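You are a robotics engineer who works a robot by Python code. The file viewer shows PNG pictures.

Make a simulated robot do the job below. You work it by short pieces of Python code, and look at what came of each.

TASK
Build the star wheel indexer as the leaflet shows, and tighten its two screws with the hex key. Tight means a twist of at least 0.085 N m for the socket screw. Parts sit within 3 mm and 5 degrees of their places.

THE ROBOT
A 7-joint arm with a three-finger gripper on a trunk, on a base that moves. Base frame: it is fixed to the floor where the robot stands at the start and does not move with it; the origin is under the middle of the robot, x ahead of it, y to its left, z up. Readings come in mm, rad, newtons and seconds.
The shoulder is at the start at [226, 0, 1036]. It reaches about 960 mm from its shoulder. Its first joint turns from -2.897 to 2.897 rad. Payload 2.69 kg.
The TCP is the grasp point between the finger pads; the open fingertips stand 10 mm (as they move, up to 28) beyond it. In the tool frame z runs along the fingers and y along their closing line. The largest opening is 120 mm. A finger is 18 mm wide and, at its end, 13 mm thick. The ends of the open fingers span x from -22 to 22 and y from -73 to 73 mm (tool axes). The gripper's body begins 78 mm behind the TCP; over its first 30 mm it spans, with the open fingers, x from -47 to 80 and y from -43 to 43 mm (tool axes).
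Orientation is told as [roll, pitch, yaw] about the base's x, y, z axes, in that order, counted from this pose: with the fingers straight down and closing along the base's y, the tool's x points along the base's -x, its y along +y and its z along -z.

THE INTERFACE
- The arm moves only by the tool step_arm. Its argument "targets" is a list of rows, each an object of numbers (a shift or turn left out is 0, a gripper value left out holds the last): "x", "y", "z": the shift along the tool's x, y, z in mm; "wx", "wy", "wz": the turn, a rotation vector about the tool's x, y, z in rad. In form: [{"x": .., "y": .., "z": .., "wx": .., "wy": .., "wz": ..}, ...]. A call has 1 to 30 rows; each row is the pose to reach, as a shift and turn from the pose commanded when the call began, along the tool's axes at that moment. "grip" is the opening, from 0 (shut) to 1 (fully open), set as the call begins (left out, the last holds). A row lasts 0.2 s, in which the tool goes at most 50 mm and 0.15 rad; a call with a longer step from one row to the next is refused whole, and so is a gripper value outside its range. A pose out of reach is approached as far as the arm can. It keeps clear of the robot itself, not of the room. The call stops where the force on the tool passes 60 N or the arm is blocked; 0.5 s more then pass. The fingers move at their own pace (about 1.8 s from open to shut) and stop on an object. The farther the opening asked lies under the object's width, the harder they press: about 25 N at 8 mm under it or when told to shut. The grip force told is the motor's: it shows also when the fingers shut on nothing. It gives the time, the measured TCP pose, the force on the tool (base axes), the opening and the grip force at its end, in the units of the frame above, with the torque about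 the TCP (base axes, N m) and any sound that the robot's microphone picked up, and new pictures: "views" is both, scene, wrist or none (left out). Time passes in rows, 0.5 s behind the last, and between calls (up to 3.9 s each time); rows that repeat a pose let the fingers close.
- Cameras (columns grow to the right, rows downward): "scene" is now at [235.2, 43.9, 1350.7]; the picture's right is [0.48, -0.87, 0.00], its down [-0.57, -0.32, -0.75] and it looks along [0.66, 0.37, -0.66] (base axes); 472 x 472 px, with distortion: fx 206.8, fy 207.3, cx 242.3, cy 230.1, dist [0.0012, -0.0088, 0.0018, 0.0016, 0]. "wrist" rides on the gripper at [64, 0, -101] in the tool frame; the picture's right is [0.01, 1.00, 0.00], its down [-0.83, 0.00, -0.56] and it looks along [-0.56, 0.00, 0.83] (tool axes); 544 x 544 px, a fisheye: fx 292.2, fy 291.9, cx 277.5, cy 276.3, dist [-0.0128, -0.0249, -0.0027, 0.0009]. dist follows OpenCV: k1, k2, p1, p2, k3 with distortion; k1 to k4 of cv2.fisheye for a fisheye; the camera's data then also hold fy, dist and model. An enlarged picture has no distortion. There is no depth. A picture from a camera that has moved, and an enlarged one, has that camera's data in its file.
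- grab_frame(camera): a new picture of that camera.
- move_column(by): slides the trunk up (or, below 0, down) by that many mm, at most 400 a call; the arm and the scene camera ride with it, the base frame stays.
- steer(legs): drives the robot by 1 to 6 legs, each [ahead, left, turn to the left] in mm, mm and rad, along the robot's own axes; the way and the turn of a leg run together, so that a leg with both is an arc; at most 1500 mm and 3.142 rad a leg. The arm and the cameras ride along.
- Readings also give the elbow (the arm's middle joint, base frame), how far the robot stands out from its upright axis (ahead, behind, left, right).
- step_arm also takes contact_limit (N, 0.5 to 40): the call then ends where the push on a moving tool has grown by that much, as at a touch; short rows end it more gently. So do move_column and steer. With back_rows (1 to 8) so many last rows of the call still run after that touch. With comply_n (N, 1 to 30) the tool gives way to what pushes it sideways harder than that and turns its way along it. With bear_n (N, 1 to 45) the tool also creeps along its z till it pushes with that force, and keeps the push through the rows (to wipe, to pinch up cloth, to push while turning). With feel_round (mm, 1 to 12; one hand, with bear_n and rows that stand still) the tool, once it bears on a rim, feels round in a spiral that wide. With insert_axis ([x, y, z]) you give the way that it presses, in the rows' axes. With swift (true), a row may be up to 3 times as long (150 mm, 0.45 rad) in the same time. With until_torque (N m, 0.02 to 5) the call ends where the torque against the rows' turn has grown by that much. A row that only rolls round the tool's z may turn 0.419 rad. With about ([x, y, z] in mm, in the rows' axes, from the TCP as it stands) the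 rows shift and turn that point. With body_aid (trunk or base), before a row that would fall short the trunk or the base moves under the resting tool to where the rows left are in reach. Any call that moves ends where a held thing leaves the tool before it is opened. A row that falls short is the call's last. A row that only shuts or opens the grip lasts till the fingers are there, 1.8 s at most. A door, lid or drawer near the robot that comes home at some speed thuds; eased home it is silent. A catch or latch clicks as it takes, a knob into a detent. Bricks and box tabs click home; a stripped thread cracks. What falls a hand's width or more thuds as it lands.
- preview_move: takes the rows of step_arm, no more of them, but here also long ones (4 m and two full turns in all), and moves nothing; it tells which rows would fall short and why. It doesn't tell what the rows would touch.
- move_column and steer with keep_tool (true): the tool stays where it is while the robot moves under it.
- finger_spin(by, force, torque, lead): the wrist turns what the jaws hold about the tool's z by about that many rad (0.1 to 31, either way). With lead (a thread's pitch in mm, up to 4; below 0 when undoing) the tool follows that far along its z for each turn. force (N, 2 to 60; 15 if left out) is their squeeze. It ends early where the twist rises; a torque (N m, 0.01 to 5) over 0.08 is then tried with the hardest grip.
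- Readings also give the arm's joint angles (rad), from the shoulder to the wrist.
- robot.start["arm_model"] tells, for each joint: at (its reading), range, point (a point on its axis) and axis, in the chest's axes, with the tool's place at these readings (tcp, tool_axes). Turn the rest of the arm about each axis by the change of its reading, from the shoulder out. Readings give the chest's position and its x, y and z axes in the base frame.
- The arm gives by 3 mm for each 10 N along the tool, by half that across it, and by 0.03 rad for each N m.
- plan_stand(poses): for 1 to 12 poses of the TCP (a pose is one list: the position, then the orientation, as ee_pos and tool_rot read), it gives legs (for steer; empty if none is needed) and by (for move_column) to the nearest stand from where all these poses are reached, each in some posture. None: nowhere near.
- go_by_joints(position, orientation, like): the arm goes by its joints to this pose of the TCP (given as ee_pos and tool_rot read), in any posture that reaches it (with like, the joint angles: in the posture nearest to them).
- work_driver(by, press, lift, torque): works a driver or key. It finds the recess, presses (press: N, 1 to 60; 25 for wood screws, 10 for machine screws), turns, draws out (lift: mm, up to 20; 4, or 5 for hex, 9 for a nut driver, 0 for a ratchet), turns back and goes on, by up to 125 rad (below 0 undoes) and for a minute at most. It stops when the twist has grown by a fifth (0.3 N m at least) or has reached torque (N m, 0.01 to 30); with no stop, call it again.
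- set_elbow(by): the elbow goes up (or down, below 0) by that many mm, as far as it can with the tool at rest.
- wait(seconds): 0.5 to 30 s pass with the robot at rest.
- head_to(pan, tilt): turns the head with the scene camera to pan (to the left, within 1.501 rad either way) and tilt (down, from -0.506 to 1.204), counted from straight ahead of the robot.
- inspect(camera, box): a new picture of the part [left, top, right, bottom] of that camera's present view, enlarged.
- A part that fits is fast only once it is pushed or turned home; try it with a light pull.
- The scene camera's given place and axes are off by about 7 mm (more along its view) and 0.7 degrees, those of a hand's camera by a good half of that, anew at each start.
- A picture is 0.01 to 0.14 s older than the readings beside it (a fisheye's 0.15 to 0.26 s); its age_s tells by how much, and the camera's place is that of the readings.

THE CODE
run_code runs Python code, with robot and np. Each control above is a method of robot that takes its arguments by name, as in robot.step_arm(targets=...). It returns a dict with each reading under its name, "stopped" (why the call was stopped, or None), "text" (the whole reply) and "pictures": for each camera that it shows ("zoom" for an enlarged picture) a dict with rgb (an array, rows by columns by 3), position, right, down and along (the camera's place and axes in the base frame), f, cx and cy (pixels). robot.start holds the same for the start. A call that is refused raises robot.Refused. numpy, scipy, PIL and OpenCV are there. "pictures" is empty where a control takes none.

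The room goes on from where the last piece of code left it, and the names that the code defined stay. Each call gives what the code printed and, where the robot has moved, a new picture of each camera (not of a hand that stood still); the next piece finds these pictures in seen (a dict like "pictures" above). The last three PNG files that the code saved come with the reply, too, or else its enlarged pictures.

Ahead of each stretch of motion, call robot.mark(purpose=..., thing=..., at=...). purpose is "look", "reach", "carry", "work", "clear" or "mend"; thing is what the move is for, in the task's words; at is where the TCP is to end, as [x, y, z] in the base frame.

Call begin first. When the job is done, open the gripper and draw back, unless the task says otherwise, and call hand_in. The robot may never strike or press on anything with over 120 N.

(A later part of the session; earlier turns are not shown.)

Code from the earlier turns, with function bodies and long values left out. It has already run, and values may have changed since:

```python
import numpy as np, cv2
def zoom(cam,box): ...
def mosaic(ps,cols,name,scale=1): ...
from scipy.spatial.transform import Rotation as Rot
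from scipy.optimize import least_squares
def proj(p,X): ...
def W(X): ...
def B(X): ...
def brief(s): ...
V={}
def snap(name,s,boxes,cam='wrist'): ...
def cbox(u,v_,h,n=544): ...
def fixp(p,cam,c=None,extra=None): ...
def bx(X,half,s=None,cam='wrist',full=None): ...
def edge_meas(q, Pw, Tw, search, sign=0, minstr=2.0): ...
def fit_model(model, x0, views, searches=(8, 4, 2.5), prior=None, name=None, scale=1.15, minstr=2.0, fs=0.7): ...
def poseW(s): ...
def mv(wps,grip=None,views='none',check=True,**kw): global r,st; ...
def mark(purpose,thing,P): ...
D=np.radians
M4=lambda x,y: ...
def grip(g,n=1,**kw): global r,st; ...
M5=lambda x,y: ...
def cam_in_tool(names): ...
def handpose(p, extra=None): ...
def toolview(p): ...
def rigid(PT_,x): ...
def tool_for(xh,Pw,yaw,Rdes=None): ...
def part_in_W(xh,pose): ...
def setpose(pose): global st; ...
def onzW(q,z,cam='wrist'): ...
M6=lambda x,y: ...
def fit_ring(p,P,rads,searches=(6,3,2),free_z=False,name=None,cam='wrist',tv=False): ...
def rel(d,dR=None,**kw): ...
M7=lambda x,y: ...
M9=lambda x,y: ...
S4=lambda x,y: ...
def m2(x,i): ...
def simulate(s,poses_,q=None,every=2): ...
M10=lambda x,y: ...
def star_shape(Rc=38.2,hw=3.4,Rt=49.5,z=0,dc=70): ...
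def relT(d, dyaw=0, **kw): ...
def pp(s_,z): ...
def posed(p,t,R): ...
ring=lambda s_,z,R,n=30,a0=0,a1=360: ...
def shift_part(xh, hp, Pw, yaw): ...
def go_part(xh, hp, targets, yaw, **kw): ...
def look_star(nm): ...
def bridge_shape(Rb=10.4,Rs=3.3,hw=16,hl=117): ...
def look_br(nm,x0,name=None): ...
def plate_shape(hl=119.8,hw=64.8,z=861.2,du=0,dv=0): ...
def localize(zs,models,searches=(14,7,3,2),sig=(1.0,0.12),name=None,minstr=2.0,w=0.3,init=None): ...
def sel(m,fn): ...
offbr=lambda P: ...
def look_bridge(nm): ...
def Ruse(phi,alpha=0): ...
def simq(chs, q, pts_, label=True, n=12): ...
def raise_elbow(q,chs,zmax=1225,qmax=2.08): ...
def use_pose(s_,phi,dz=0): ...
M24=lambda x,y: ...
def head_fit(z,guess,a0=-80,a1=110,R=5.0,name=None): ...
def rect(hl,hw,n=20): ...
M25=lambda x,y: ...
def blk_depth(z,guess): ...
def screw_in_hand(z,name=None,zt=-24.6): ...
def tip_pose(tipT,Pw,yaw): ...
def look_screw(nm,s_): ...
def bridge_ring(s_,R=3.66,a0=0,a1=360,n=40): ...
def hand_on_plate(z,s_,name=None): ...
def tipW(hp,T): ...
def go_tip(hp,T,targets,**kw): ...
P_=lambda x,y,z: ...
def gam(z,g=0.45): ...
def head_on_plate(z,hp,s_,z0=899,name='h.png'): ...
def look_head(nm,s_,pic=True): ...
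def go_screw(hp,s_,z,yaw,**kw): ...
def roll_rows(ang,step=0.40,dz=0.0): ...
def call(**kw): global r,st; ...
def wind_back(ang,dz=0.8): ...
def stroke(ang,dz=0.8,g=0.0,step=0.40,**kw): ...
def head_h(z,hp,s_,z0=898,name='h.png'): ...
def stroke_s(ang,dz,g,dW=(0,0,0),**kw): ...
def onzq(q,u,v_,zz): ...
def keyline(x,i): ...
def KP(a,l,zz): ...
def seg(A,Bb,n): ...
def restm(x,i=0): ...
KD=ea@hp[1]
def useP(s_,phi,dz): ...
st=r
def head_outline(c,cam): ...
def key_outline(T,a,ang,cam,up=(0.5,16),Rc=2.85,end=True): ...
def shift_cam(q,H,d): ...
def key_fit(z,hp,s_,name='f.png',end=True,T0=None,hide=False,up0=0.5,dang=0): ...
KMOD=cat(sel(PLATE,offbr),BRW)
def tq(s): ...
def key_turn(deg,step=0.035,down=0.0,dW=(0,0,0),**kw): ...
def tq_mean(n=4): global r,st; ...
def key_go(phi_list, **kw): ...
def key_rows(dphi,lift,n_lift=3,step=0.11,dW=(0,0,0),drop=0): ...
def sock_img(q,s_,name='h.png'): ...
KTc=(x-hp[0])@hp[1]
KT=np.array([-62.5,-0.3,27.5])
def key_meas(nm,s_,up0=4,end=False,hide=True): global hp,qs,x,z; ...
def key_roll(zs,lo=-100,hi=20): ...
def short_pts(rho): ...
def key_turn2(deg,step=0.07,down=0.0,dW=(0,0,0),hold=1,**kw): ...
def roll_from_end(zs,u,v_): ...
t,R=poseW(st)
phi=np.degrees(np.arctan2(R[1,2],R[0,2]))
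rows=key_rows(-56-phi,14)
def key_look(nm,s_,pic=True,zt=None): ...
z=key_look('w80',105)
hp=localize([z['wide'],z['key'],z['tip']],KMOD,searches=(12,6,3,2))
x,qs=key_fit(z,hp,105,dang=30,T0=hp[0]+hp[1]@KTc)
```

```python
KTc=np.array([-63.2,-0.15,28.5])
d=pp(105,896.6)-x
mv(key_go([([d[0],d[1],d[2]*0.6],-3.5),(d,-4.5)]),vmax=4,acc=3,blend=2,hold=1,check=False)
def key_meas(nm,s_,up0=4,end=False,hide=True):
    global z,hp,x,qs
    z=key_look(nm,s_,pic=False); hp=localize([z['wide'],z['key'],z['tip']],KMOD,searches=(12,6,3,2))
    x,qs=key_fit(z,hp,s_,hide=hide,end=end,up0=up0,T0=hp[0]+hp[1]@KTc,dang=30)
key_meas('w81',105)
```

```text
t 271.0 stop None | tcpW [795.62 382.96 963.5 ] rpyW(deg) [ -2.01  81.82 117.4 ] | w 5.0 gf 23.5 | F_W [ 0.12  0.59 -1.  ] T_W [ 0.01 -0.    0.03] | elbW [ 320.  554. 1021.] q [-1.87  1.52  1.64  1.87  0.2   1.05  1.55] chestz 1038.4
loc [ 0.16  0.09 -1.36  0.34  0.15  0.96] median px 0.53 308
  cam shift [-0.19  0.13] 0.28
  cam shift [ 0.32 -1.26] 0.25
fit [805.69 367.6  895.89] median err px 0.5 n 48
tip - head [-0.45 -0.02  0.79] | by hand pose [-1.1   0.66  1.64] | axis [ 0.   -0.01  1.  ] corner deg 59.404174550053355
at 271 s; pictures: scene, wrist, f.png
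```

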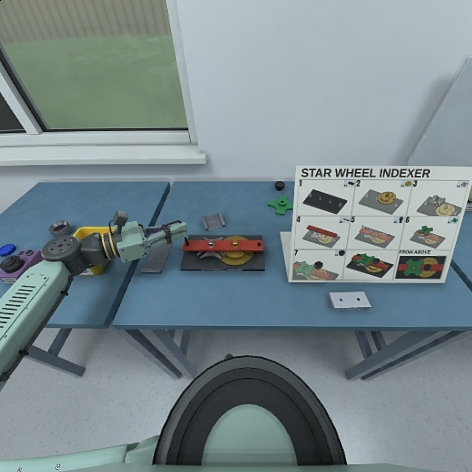

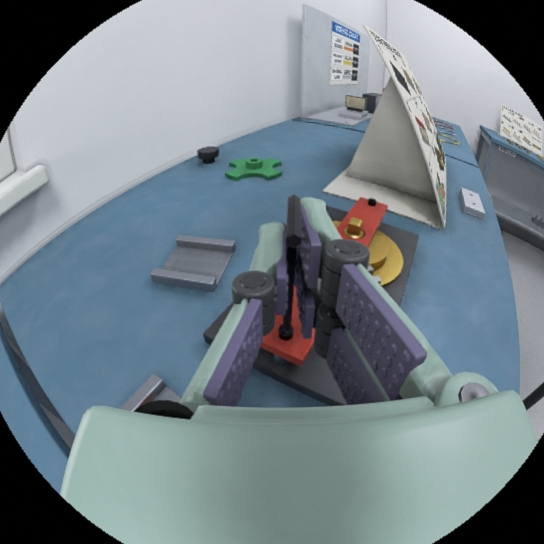

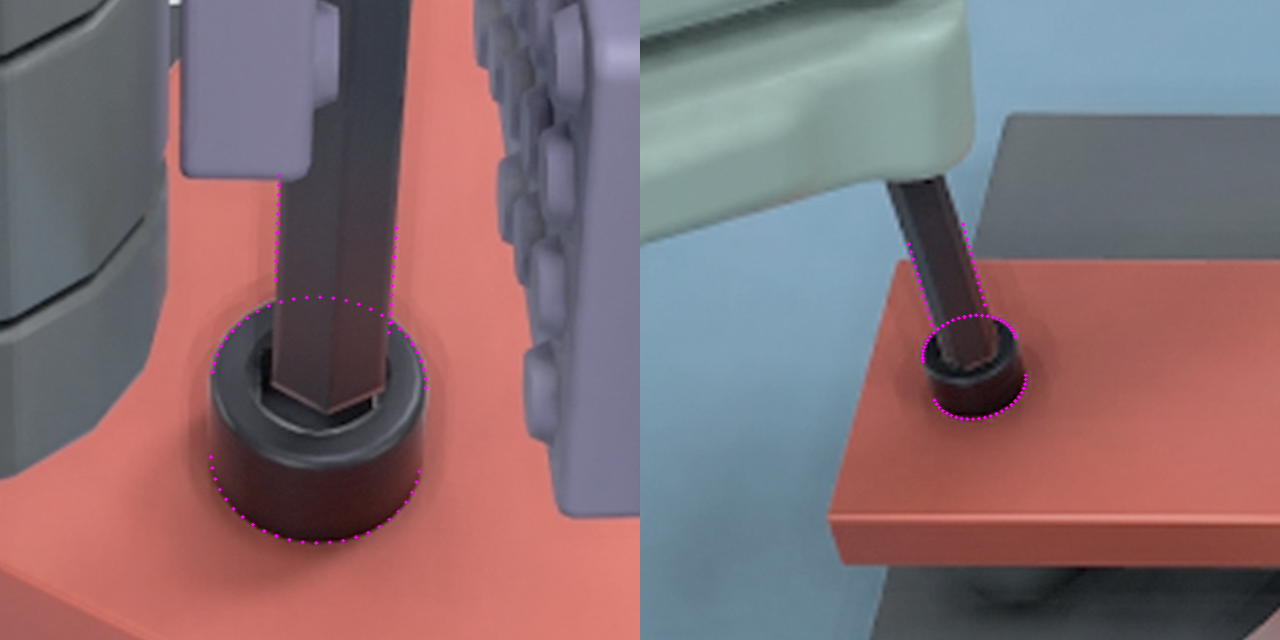

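```python
t,R=poseW(st)
mv([(t+[0.45,0.1,-0.5],R),(t+[0.45,0.1,-6.5],R)],vmax=1.0,acc=2,blend=0.3,contact_limit=3,check=False)
key_meas('w82',105,up0=8)
```

```text
t 273.1 stop stopped in row 8: the force on the tool changed by as much as was asked; the commanded pose now lies on the row's line, as far along as the tool got | tcpW [795.36 384.65 960.2 ] rpyW(deg) [ -2.29  81.65 117.17] | w 5.0 gf 23.4 | F_W [ 0.64 -0.34 -1.  ] T_W [ 0.02 -0.02  0.02] | elbW [ 321.  554. 1016.] q [-1.87  1.52  1.65  1.87  0.21  1.05  1.56] chestz 1038.3
  >> ["stopped in row 8: the force on the tool changed by as much as was asked; the commanded pose now lies on the row's line, as far along as the tool got"]
loc [ 1.35  0.34 -2.19  0.09  0.25  0.22] median px 0.57 301
  cam shift [0.17 0.34] 0.24
  cam shift [ 0.37 -1.21] 0.25
fit [805.83 368.   891.63] median err px 0.43 n 49
tip - head [-0.31  0.38 -3.47] | by hand pose [-0.3   0.56 -2.63] | axis [ 0.   -0.01  1.  ] corner deg 58.72103826795298
at 273 s; pictures: scene, wrist, f.png
```

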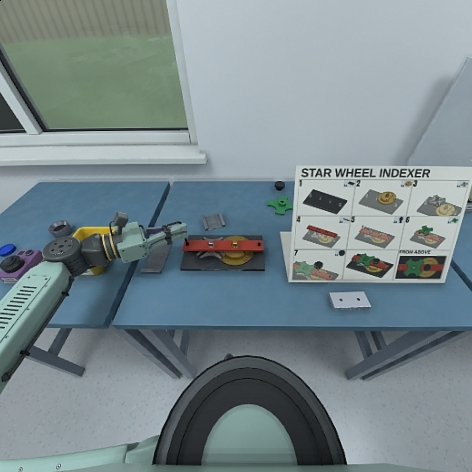

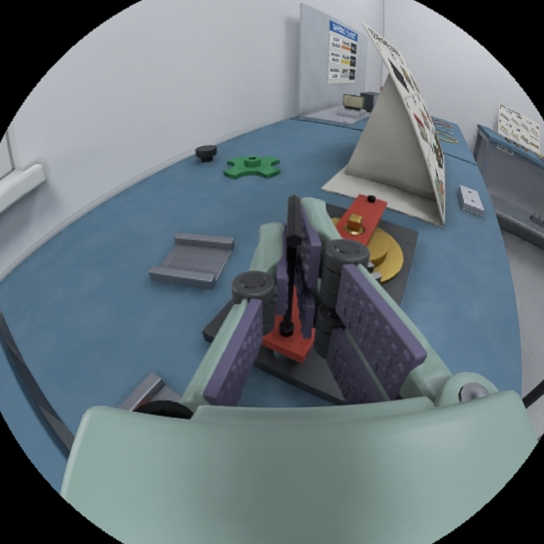

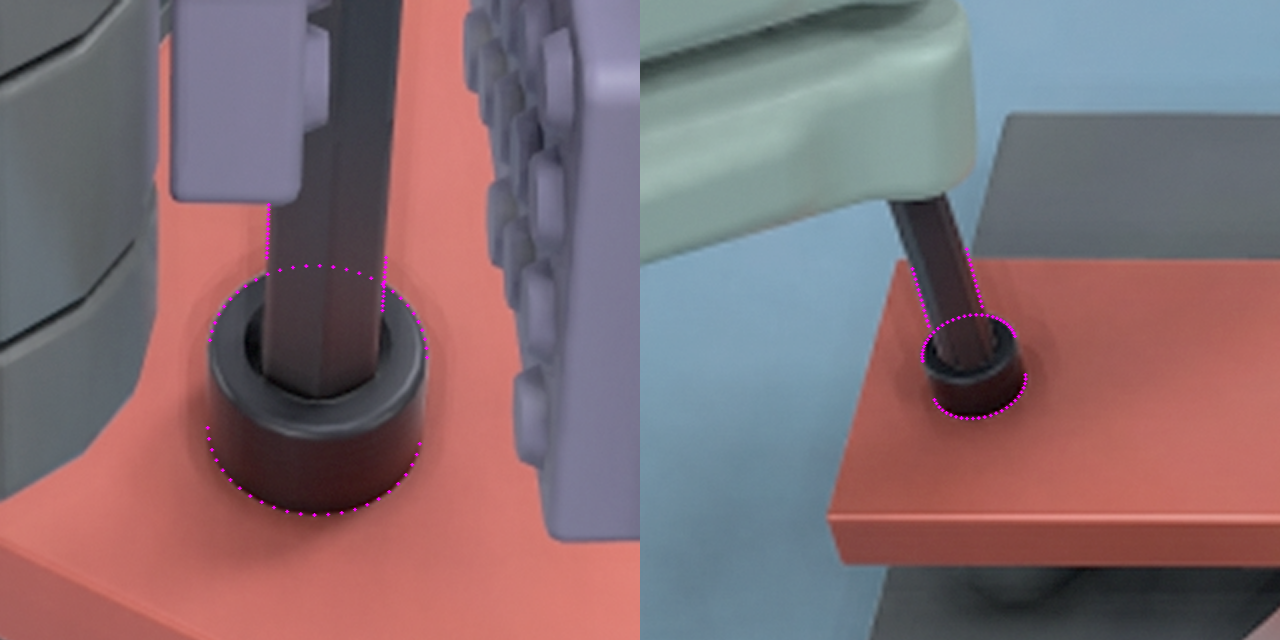

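```python
mark('mend','hex key',poseW(st)[0]+[0,0,11])
grip(0.085,n=2)
z=key_look('w83',105)
```

```text
t 273.9 stop None | tcpW [795.35 383.63 961.3 ] rpyW(deg) [ -2.18  81.65 117.17] | w 9.9 gf 0.0 | F_W [ 0.63  0.58 -0.5 ] T_W [-0.   -0.01  0.01] | elbW [ 321.  554. 1016.] q [-1.87  1.52  1.64  1.87  0.21  1.05  1.55] chestz 1038.4
at 274 s; pictures: scene, wrist, a.png
```

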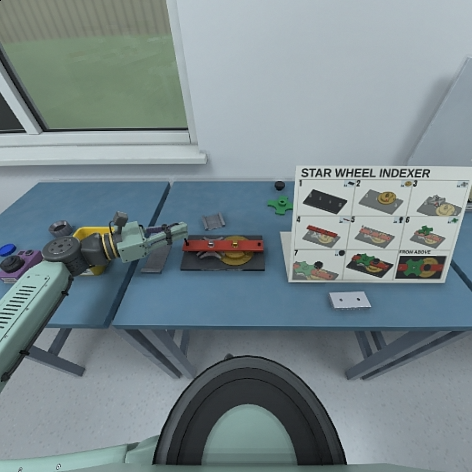

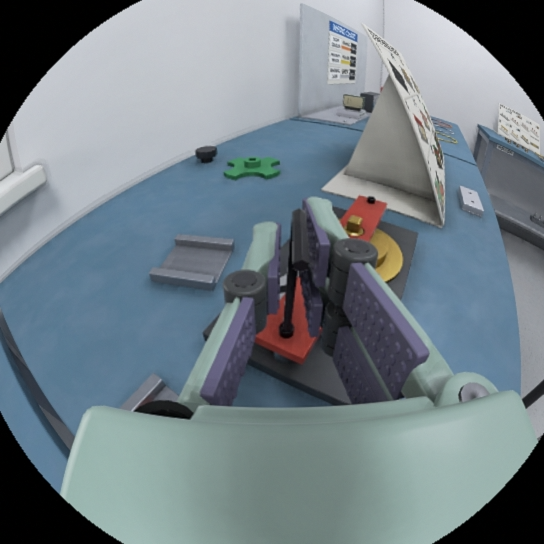

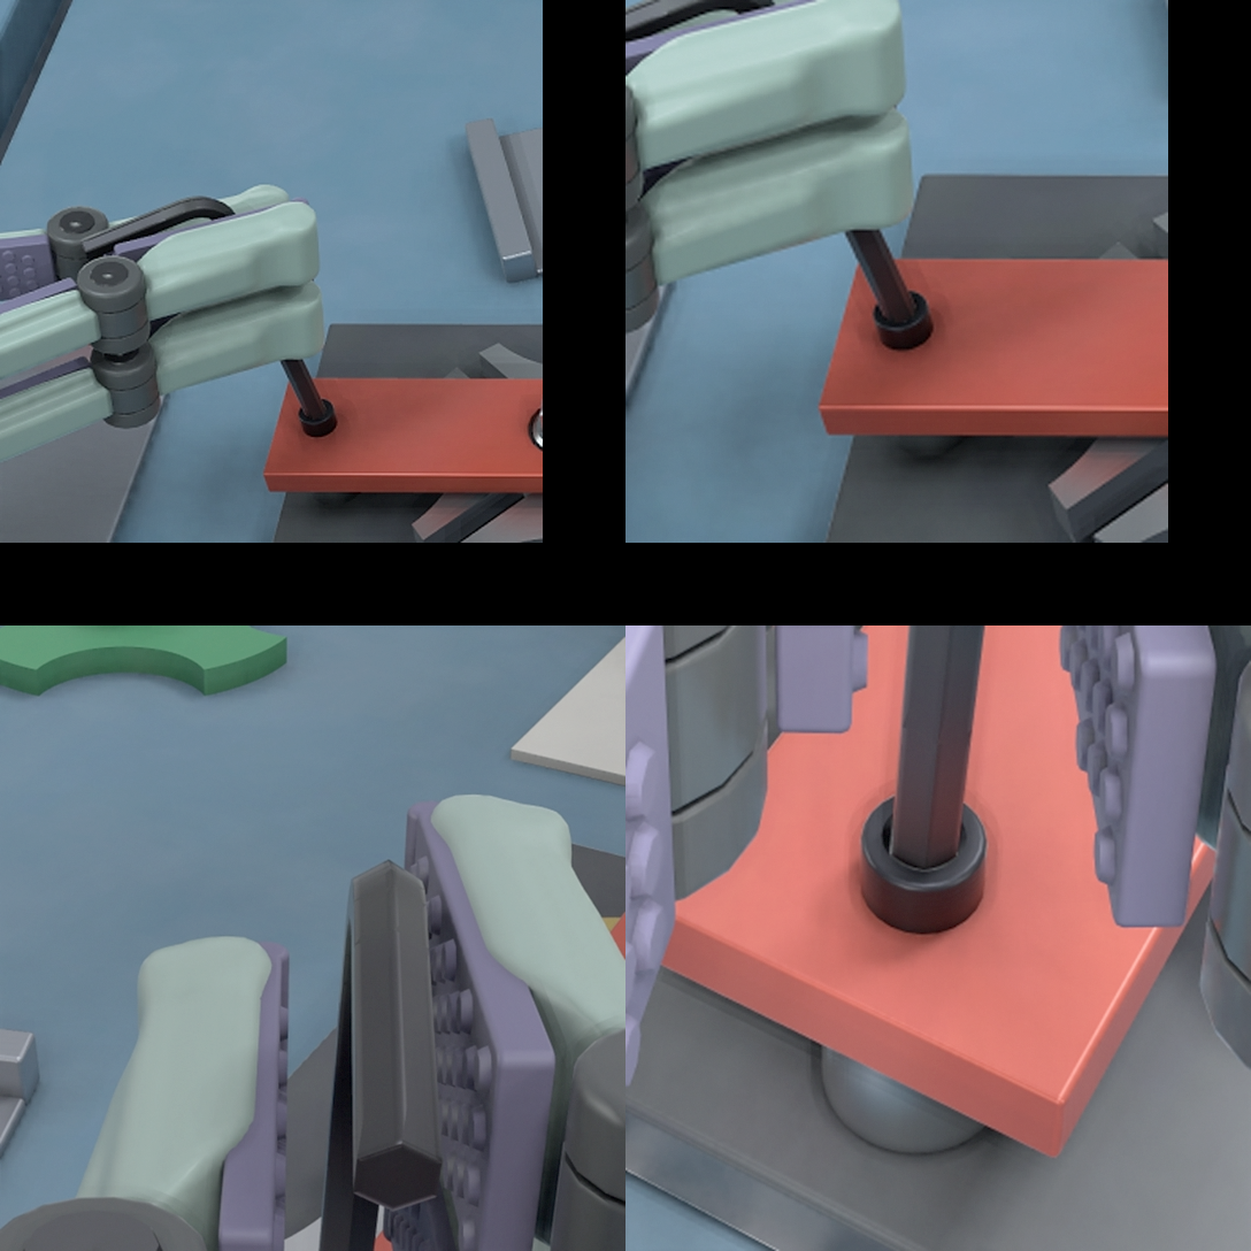

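```python
t,R=poseW(st)
mv([(t+R[:,1]*0.8+[0,0,2],R),(t+R[:,1]*0.8+[0,0,11],R)],vmax=4,acc=3,blend=1,hold=1,check=False)
z=key_look('w84',105)
```

```text
t 275.2 stop None | tcpW [794.41 382.08 971.9 ] rpyW(deg) [ -2.06  81.53 117.34] | w 9.9 gf 0.0 | F_W [-0.17  0.65 -0.5 ] T_W [-0.01  0.01 -0.01] | elbW [ 320.  554. 1022.] q [-1.87  1.53  1.62  1.88  0.2   1.05  1.54] chestz 1038.4
at 275 s; pictures: scene, wrist, a.png
```

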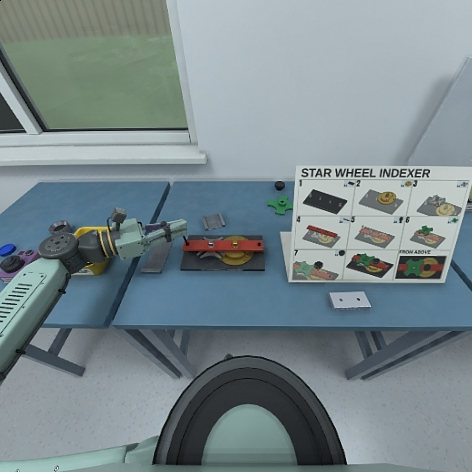

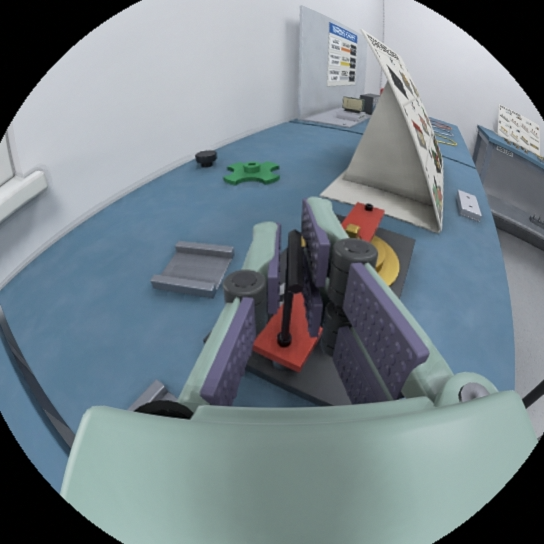

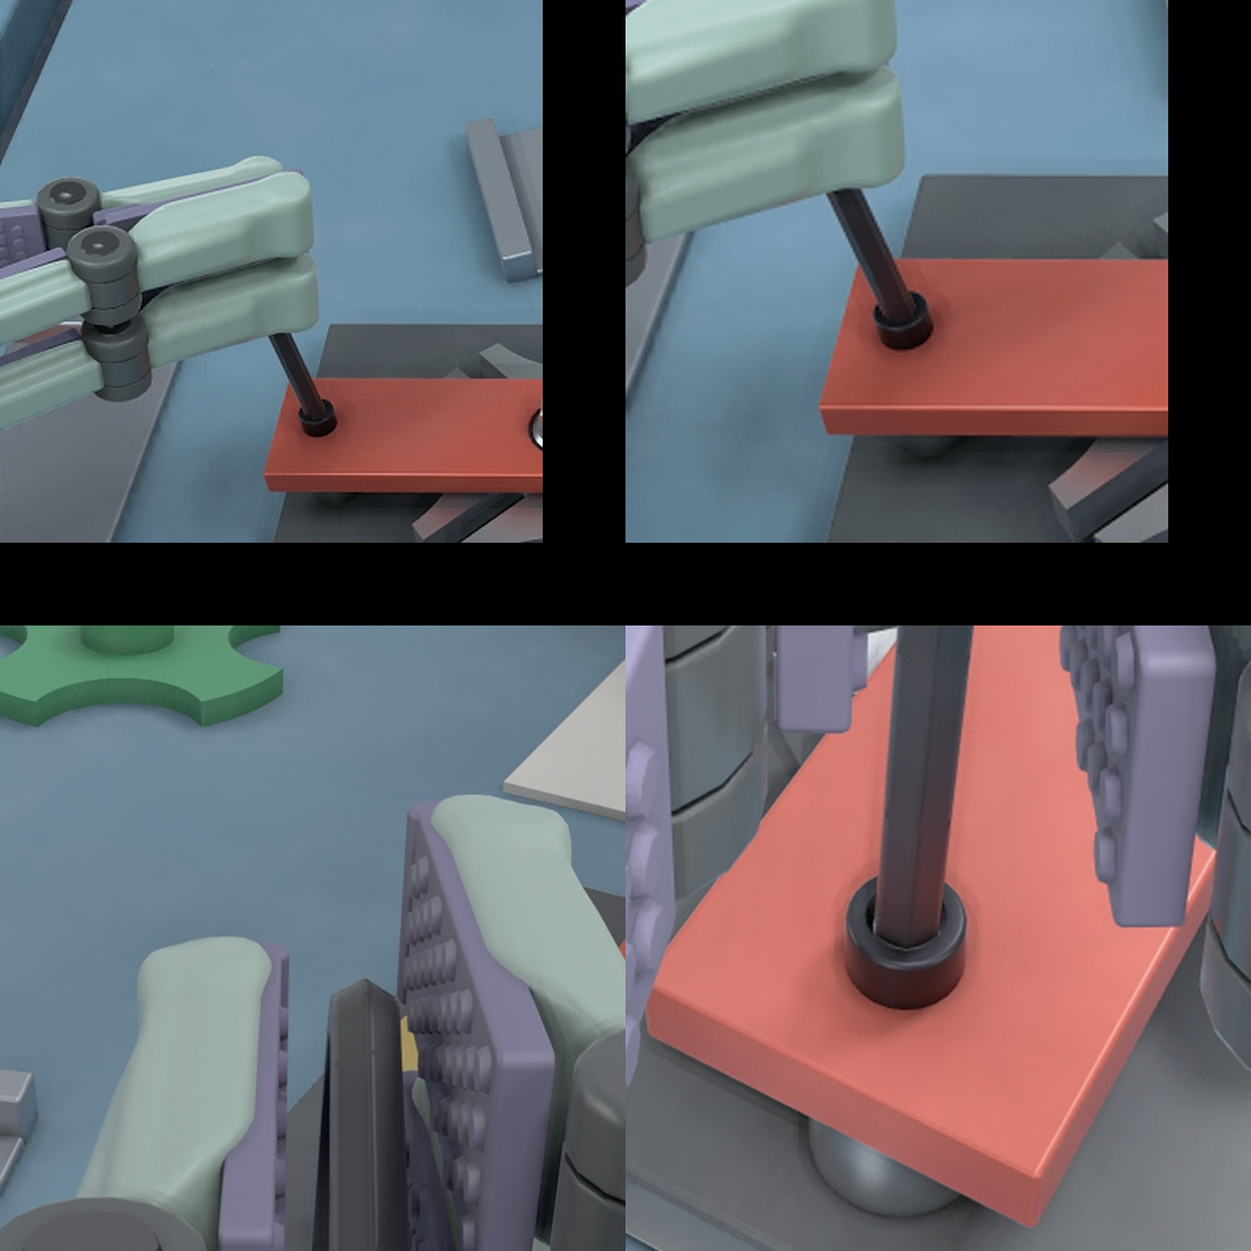

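```python
hp=localize([z['wide'],z['key'],z['tip']],KMOD,searches=(12,6,3,2))
def head_cams(z,hp,s_):
    H=pp(s_,895.1); out=[]
    for q in [posed(gam(z['tip'],0.7),*hp),fixp(gam(z['scene'],0.7),'scene')]:
        M=head_outline(H,W(q['position'])); M=(np.delete(M[0],range(14,30),0),np.delete(M[1],range(14,30),0)); d=np.zeros(2)
        for srch in (30,12,5,2.5):
            m=edge_meas(shift_cam(q,H,d),*M,srch)
            s=least_squares(lambda dd:((proj(shift_cam(q,H,dd),B(M[0]))-m[0])*m[1]).sum(1)[m[2]],d,loss='cauchy',f_scale=max(0.7,srch/5)); d=s.x
        out.append(shift_cam(q,H,d)); print('  cam shift',d,np.median(np.abs(s.fun)).round(2))
    return out
def axis_fit(z,hp,s_,a0,T0,ups=((9,34),(9,36)),name='f.png',cams_=None):
    out=head_cams(z,hp,s_) if cams_ is None else cams_; cams=[W(q['position']) for q in out]; yv=hp[1][:,1]; ang=np.arctan2(yv[1],yv[0])+D(30)
    a0=np.array(a0)/np.linalg.norm(a0); KM=[key_outline(T0,a0,ang,cams[i],up=ups[i],end=False) for i in range(2)]
    def mod(x,i):
        h=(KM[i][0]-T0)@a0; return KM[i][0]+[x[0],x[1],0]+np.outer(h,[x[2],x[3],0])/100,KM[i][1]
    x=fit_model(mod,[0,0,0,0],out,searches=(16,8,4,2.5),name=name)
    a=a0+np.array([x[2],x[3],0])/100; a/=np.linalg.norm(a); return T0+[x[0],x[1],0],a
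T,a=axis_fit(z,hp,105,[-0.05,0.09,1],pp(105,891.3)); print(T-pp(105,891.3),a,np.degrees(np.arccos(a[2])))
print('tip in tool',(T-hp[0])@hp[1],'axis in tool',-a@hp[1], 'at grip',(T+a*75-hp[0])@hp[1])
```

```text
loc [ 0.3   0.89 -1.9   0.42  0.05  0.46] median px 0.57 331
  cam shift [-0.06  0.25] 0.33
  cam shift [ 0.37 -1.17] 0.24
fit [ 0.14 -0.23 -2.08 -1.03] median err px 0.48 n 48
[ 0.14 -0.23  0.  ] [-0.07  0.08  0.99] 6.086411938089668
tip in tool [-75.46  -1.61  30.62] axis in tool [-0.97 -0.02  0.25] at grip [-2.95 -0.22 11.51]
at 275 s; pictures: f.png
```

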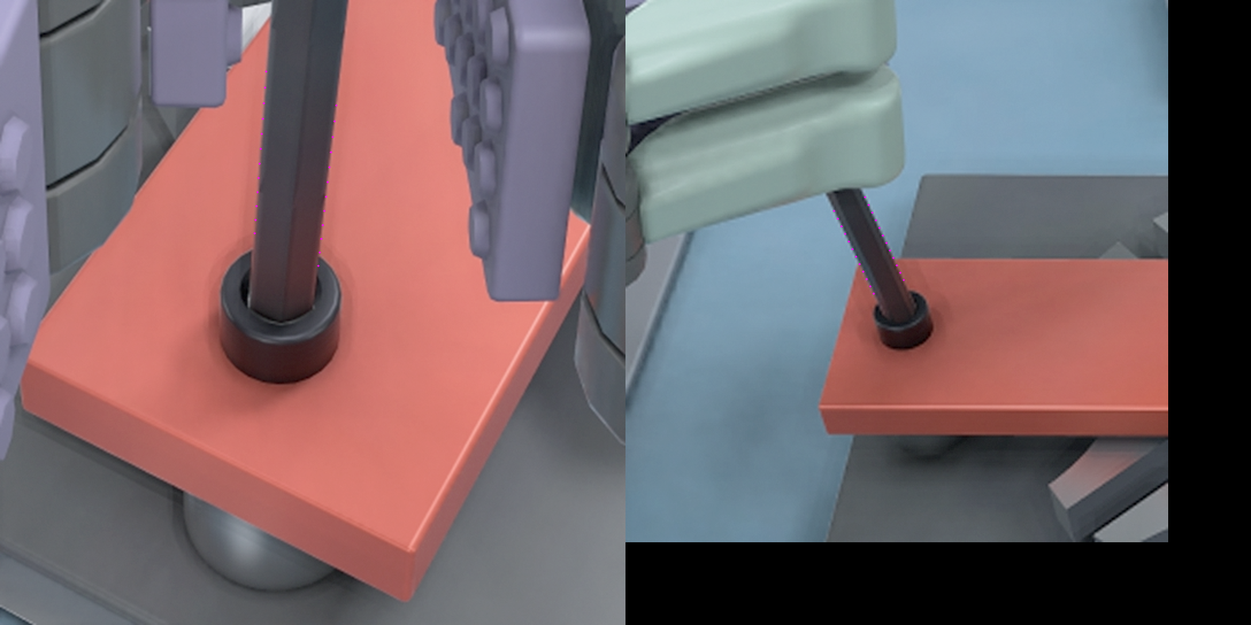

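```python
call(targets=[dict(y=-1.3)]*3,grip=0.0)
z=key_look('w85',105,pic=False); hp=localize([z['wide'],z['key'],z['tip']],KMOD,searches=(12,6,3,2))
T,a=axis_fit(z,hp,105,a,pp(105,891.3)); print(T-pp(105,891.3),a,np.degrees(np.arccos(a[2])))
KTc=(T-hp[0])@hp[1]; KD=-a@hp[1]; print('tip in tool',KTc,'axis in tool',KD)
mosaic([gam(z['sc2'],0.8),gam(z['short'],0.7)],2,'a.png',1.15)
```

```text
t 276.2 stop None | tcpW [795.51 383.9  971.3 ] rpyW(deg) [ -1.72  81.76 117.63] | w 4.2 gf 18.7 | F_W [-0.22 -1.08  0.7 ] T_W [-0.03  0.06  0.  ] | elbW [ 321.  555. 1021.] q [-1.86  1.53  1.62  1.88  0.2   1.05  1.54] chestz 1038.4
   meanF_W [-0.34 -0.29  0.21]
loc [-1.    0.87 -0.05  0.38  0.12  0.52] median px 0.57 340
  cam shift [-0.2  0.2] 0.4
  cam shift [ 0.33 -1.17] 0.26
fit [ 0.12 -0.24  1.7   1.06] median err px 0.28 n 46
[ 0.12 -0.24  0.  ] [-0.05  0.09  0.99] 6.00097782683557
tip in tool [-76.89  -0.55  30.08] axis in tool [-0.97 -0.    0.26]
at 276 s; pictures: scene, wrist, f.png, a.png
```

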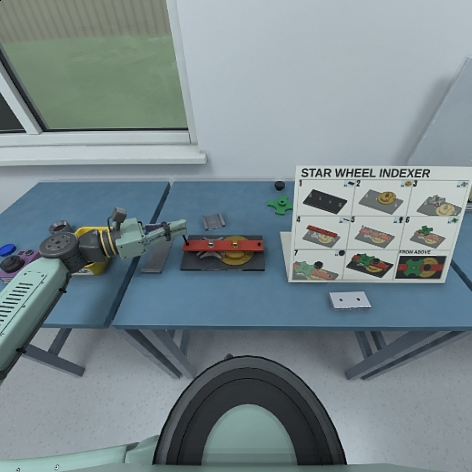

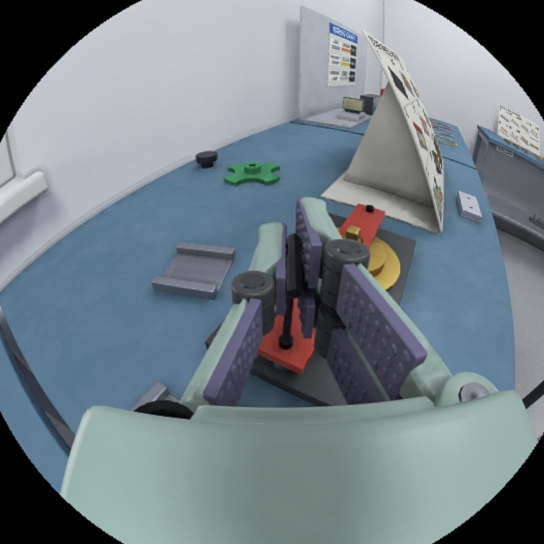

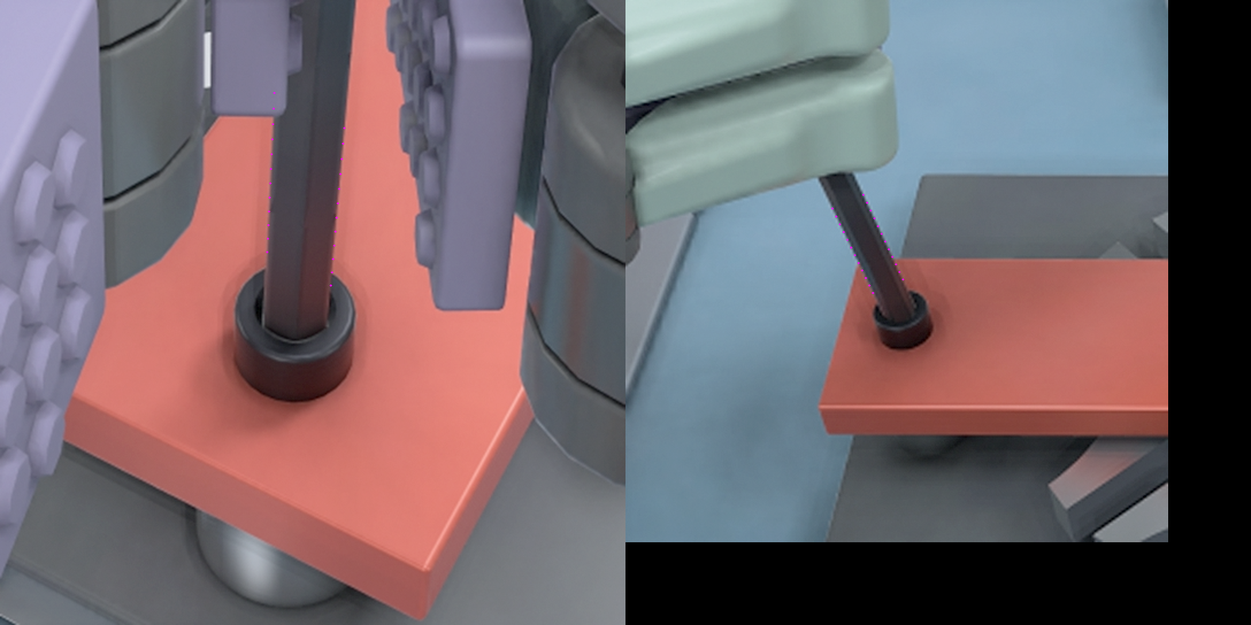

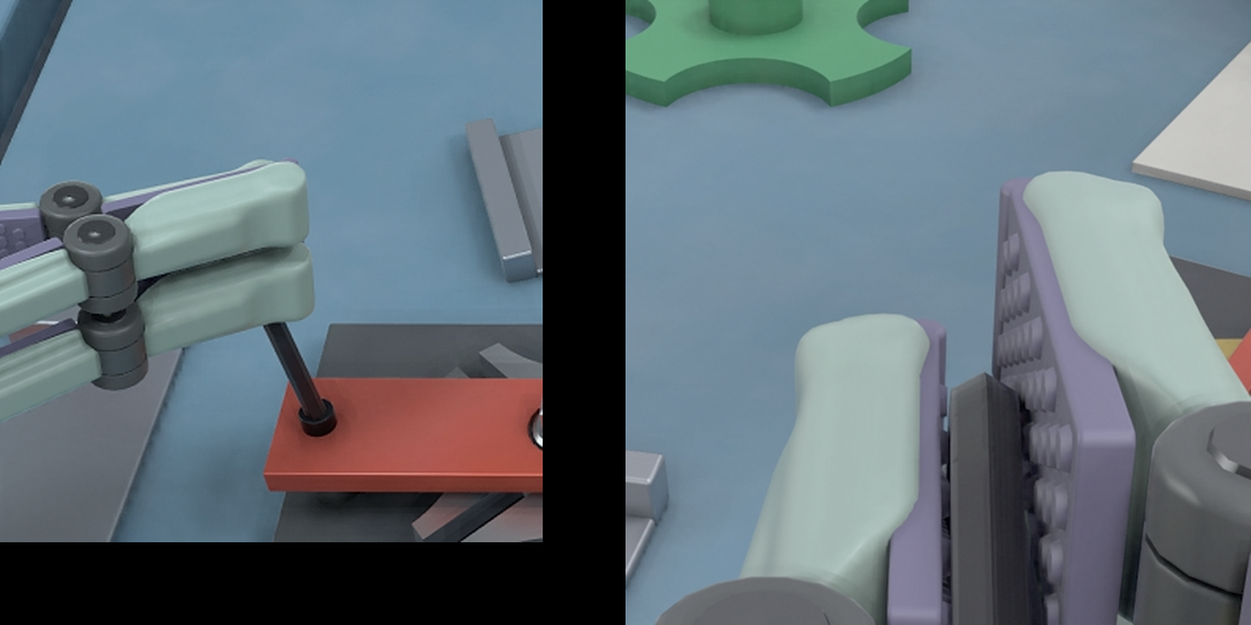

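```python
KTc=np.array([-76.3,-0.45,30.1]); KT=np.array([-76.3,-0.4,29.4])
t,R=poseW(st); w=np.cross(a,[0,0,1.]); w=R.T@w*0.95
mark('work','left socket screw',pp(105,970))
rows=[dict(wx=float(w[0]*k),wy=float(w[1]*k),wz=float(w[2]*k)) for k in (0.15,0.5,0.85,1.0,1.0)]
call(targets=rows,about=[float(v_) for v_ in KT])
z=key_look('w86',105,pic=False); hp=localize([z['wide'],z['key'],z['tip']],KMOD,searches=(12,6,3,2))
T,a=axis_fit(z,hp,105,[0,0,1.],pp(105,891.3)); print(T-pp(105,891.3),a,'tip in tool',(T-hp[0])@hp[1],-a@hp[1])
```

```text
t 277.3 stop None | tcpW [799.81 377.59 974.8 ] rpyW(deg) [  0.69  75.92 120.15] | w 4.2 gf 23.0 | F_W [-1.19 -1.29  1.  ] T_W [-0.12  0.09 -0.01] | elbW [ 326.  556. 1051.] q [-1.85  1.61  1.62  1.9   0.23  1.02  1.48] chestz 1038.4
loc [ 0.94  1.37 -0.13 -0.58  0.03  0.24] median px 0.58 360
  cam shift [0.25 0.4 ] 0.32
  cam shift [ 0.36 -1.22] 0.23
fit [ 0.12 -0.05  0.65  0.98] median err px 0.25 n 46
[ 0.12 -0.05  0.  ] [0.01 0.01 1.  ] tip in tool [-77.94  -0.12  29.85] [-0.97 -0.    0.24]
at 277 s; pictures: scene, wrist, f.png
```

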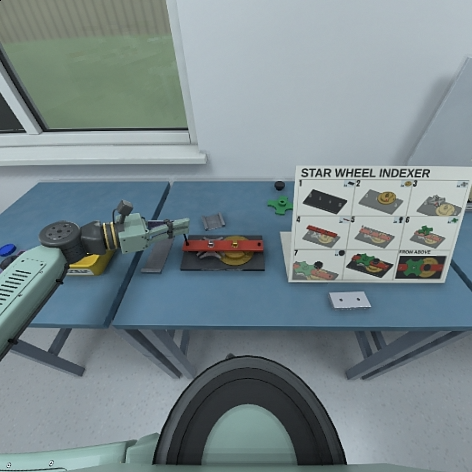

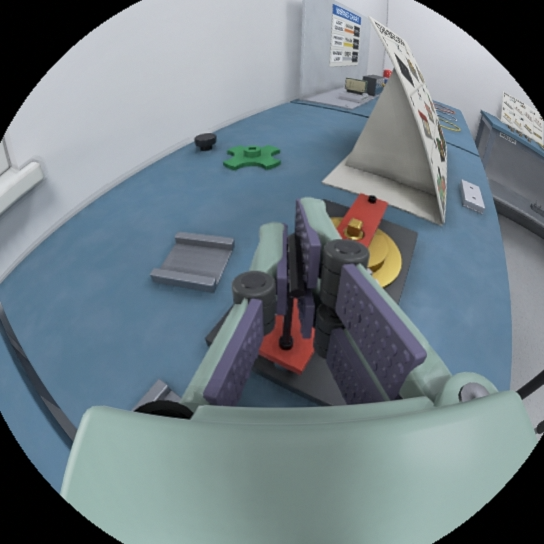

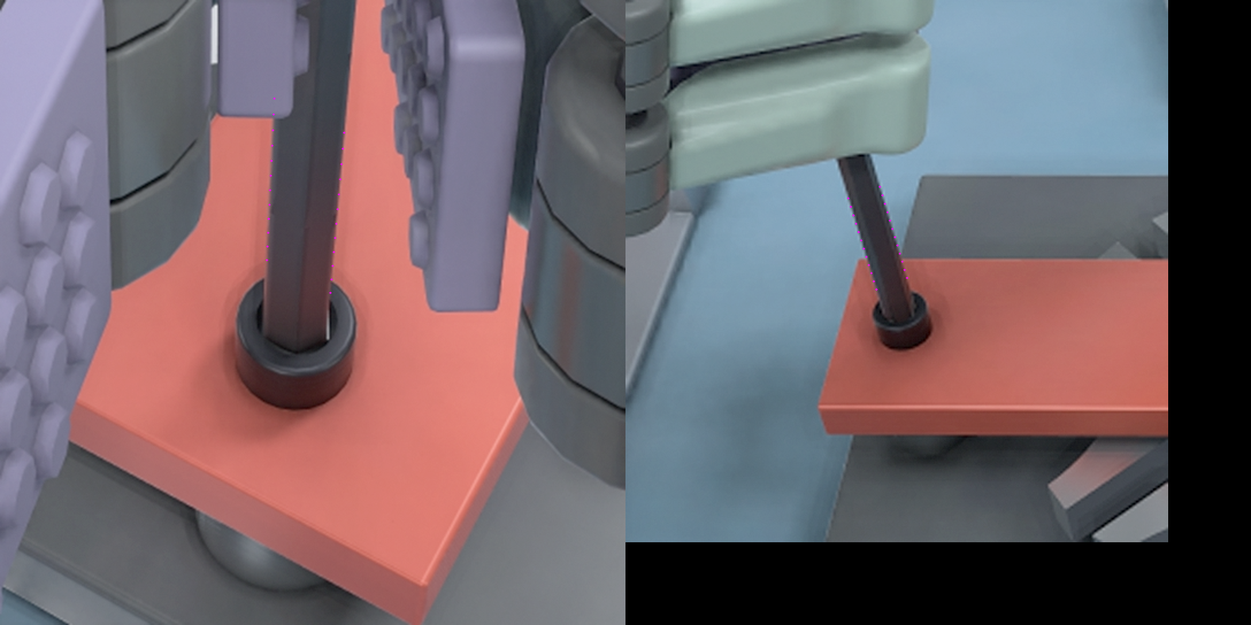

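```python
KD=np.array([-0.968,0,0.25])
key_turn2(22,step=0.045,down=0.8,dW=(-0.2,-0.2,0),until_torque=0.15)
tq_mean(3)
z=key_look('w87',105)
```

```text
t 279.6 stop None | tcpW [803.68 378.52 972.7 ] rpyW(deg) [ 1.38 75.63 98.78] | w 4.2 gf 22.9 | F_W [-2.81 -0.74 -1.4 ] T_W [-0.06  0.17  0.06] | elbW [ 417.  564. 1048.] q [-1.6   1.59  1.61  1.59  0.23  1.46  1.58] chestz 1038.4
   phi -82.6 torque on key axis 0.088
torque on key axis [0.07 0.07 0.05] mean 0.063 meanF [-2.23 -0.08 -0.16]
at 281 s; pictures: scene, wrist, a.png
```

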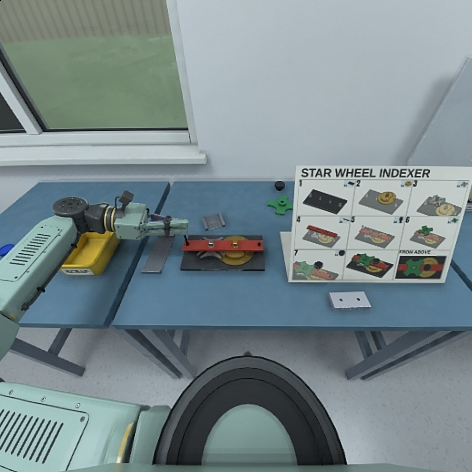

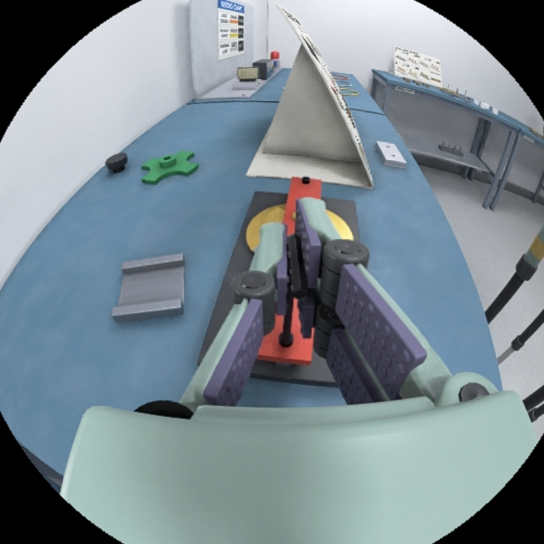

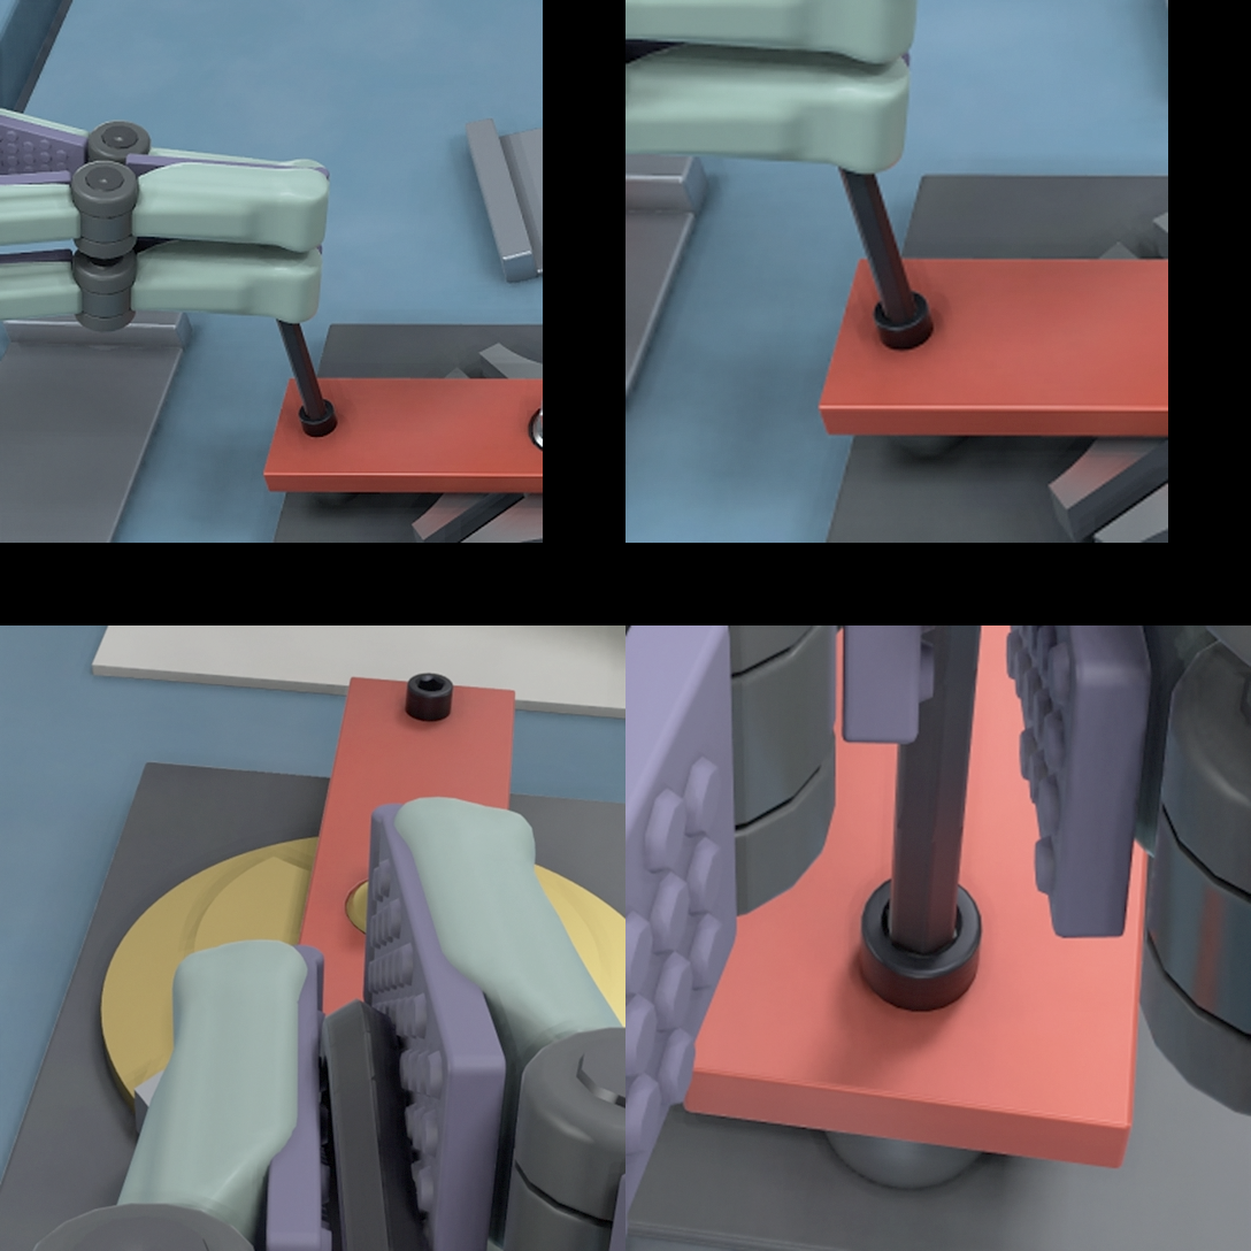

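```python
key_turn2(20,step=0.04,down=0.3,dW=(-0.3,0.0,0),until_torque=0.10)
tq_mean(4)
z=key_look('w88',105)
```

```text
t 284.6 stop None | tcpW [806.94 378.46 973.2 ] rpyW(deg) [ 0.17 75.75 77.98] | w 4.9 gf 23.1 | F_W [-1.64  0.95 -1.5 ] T_W [0.13 0.2  0.12] | elbW [ 499.  547. 1044.] q [-1.37  1.6   1.61  1.32  0.23  1.82  1.67] chestz 1032.6
   phi -102.2 torque on key axis 0.137
torque on key axis [0.06 0.11 0.11 0.14] mean 0.104 meanF [-1.19  0.37  3.98]
at 287 s; pictures: scene, wrist, a.png
```

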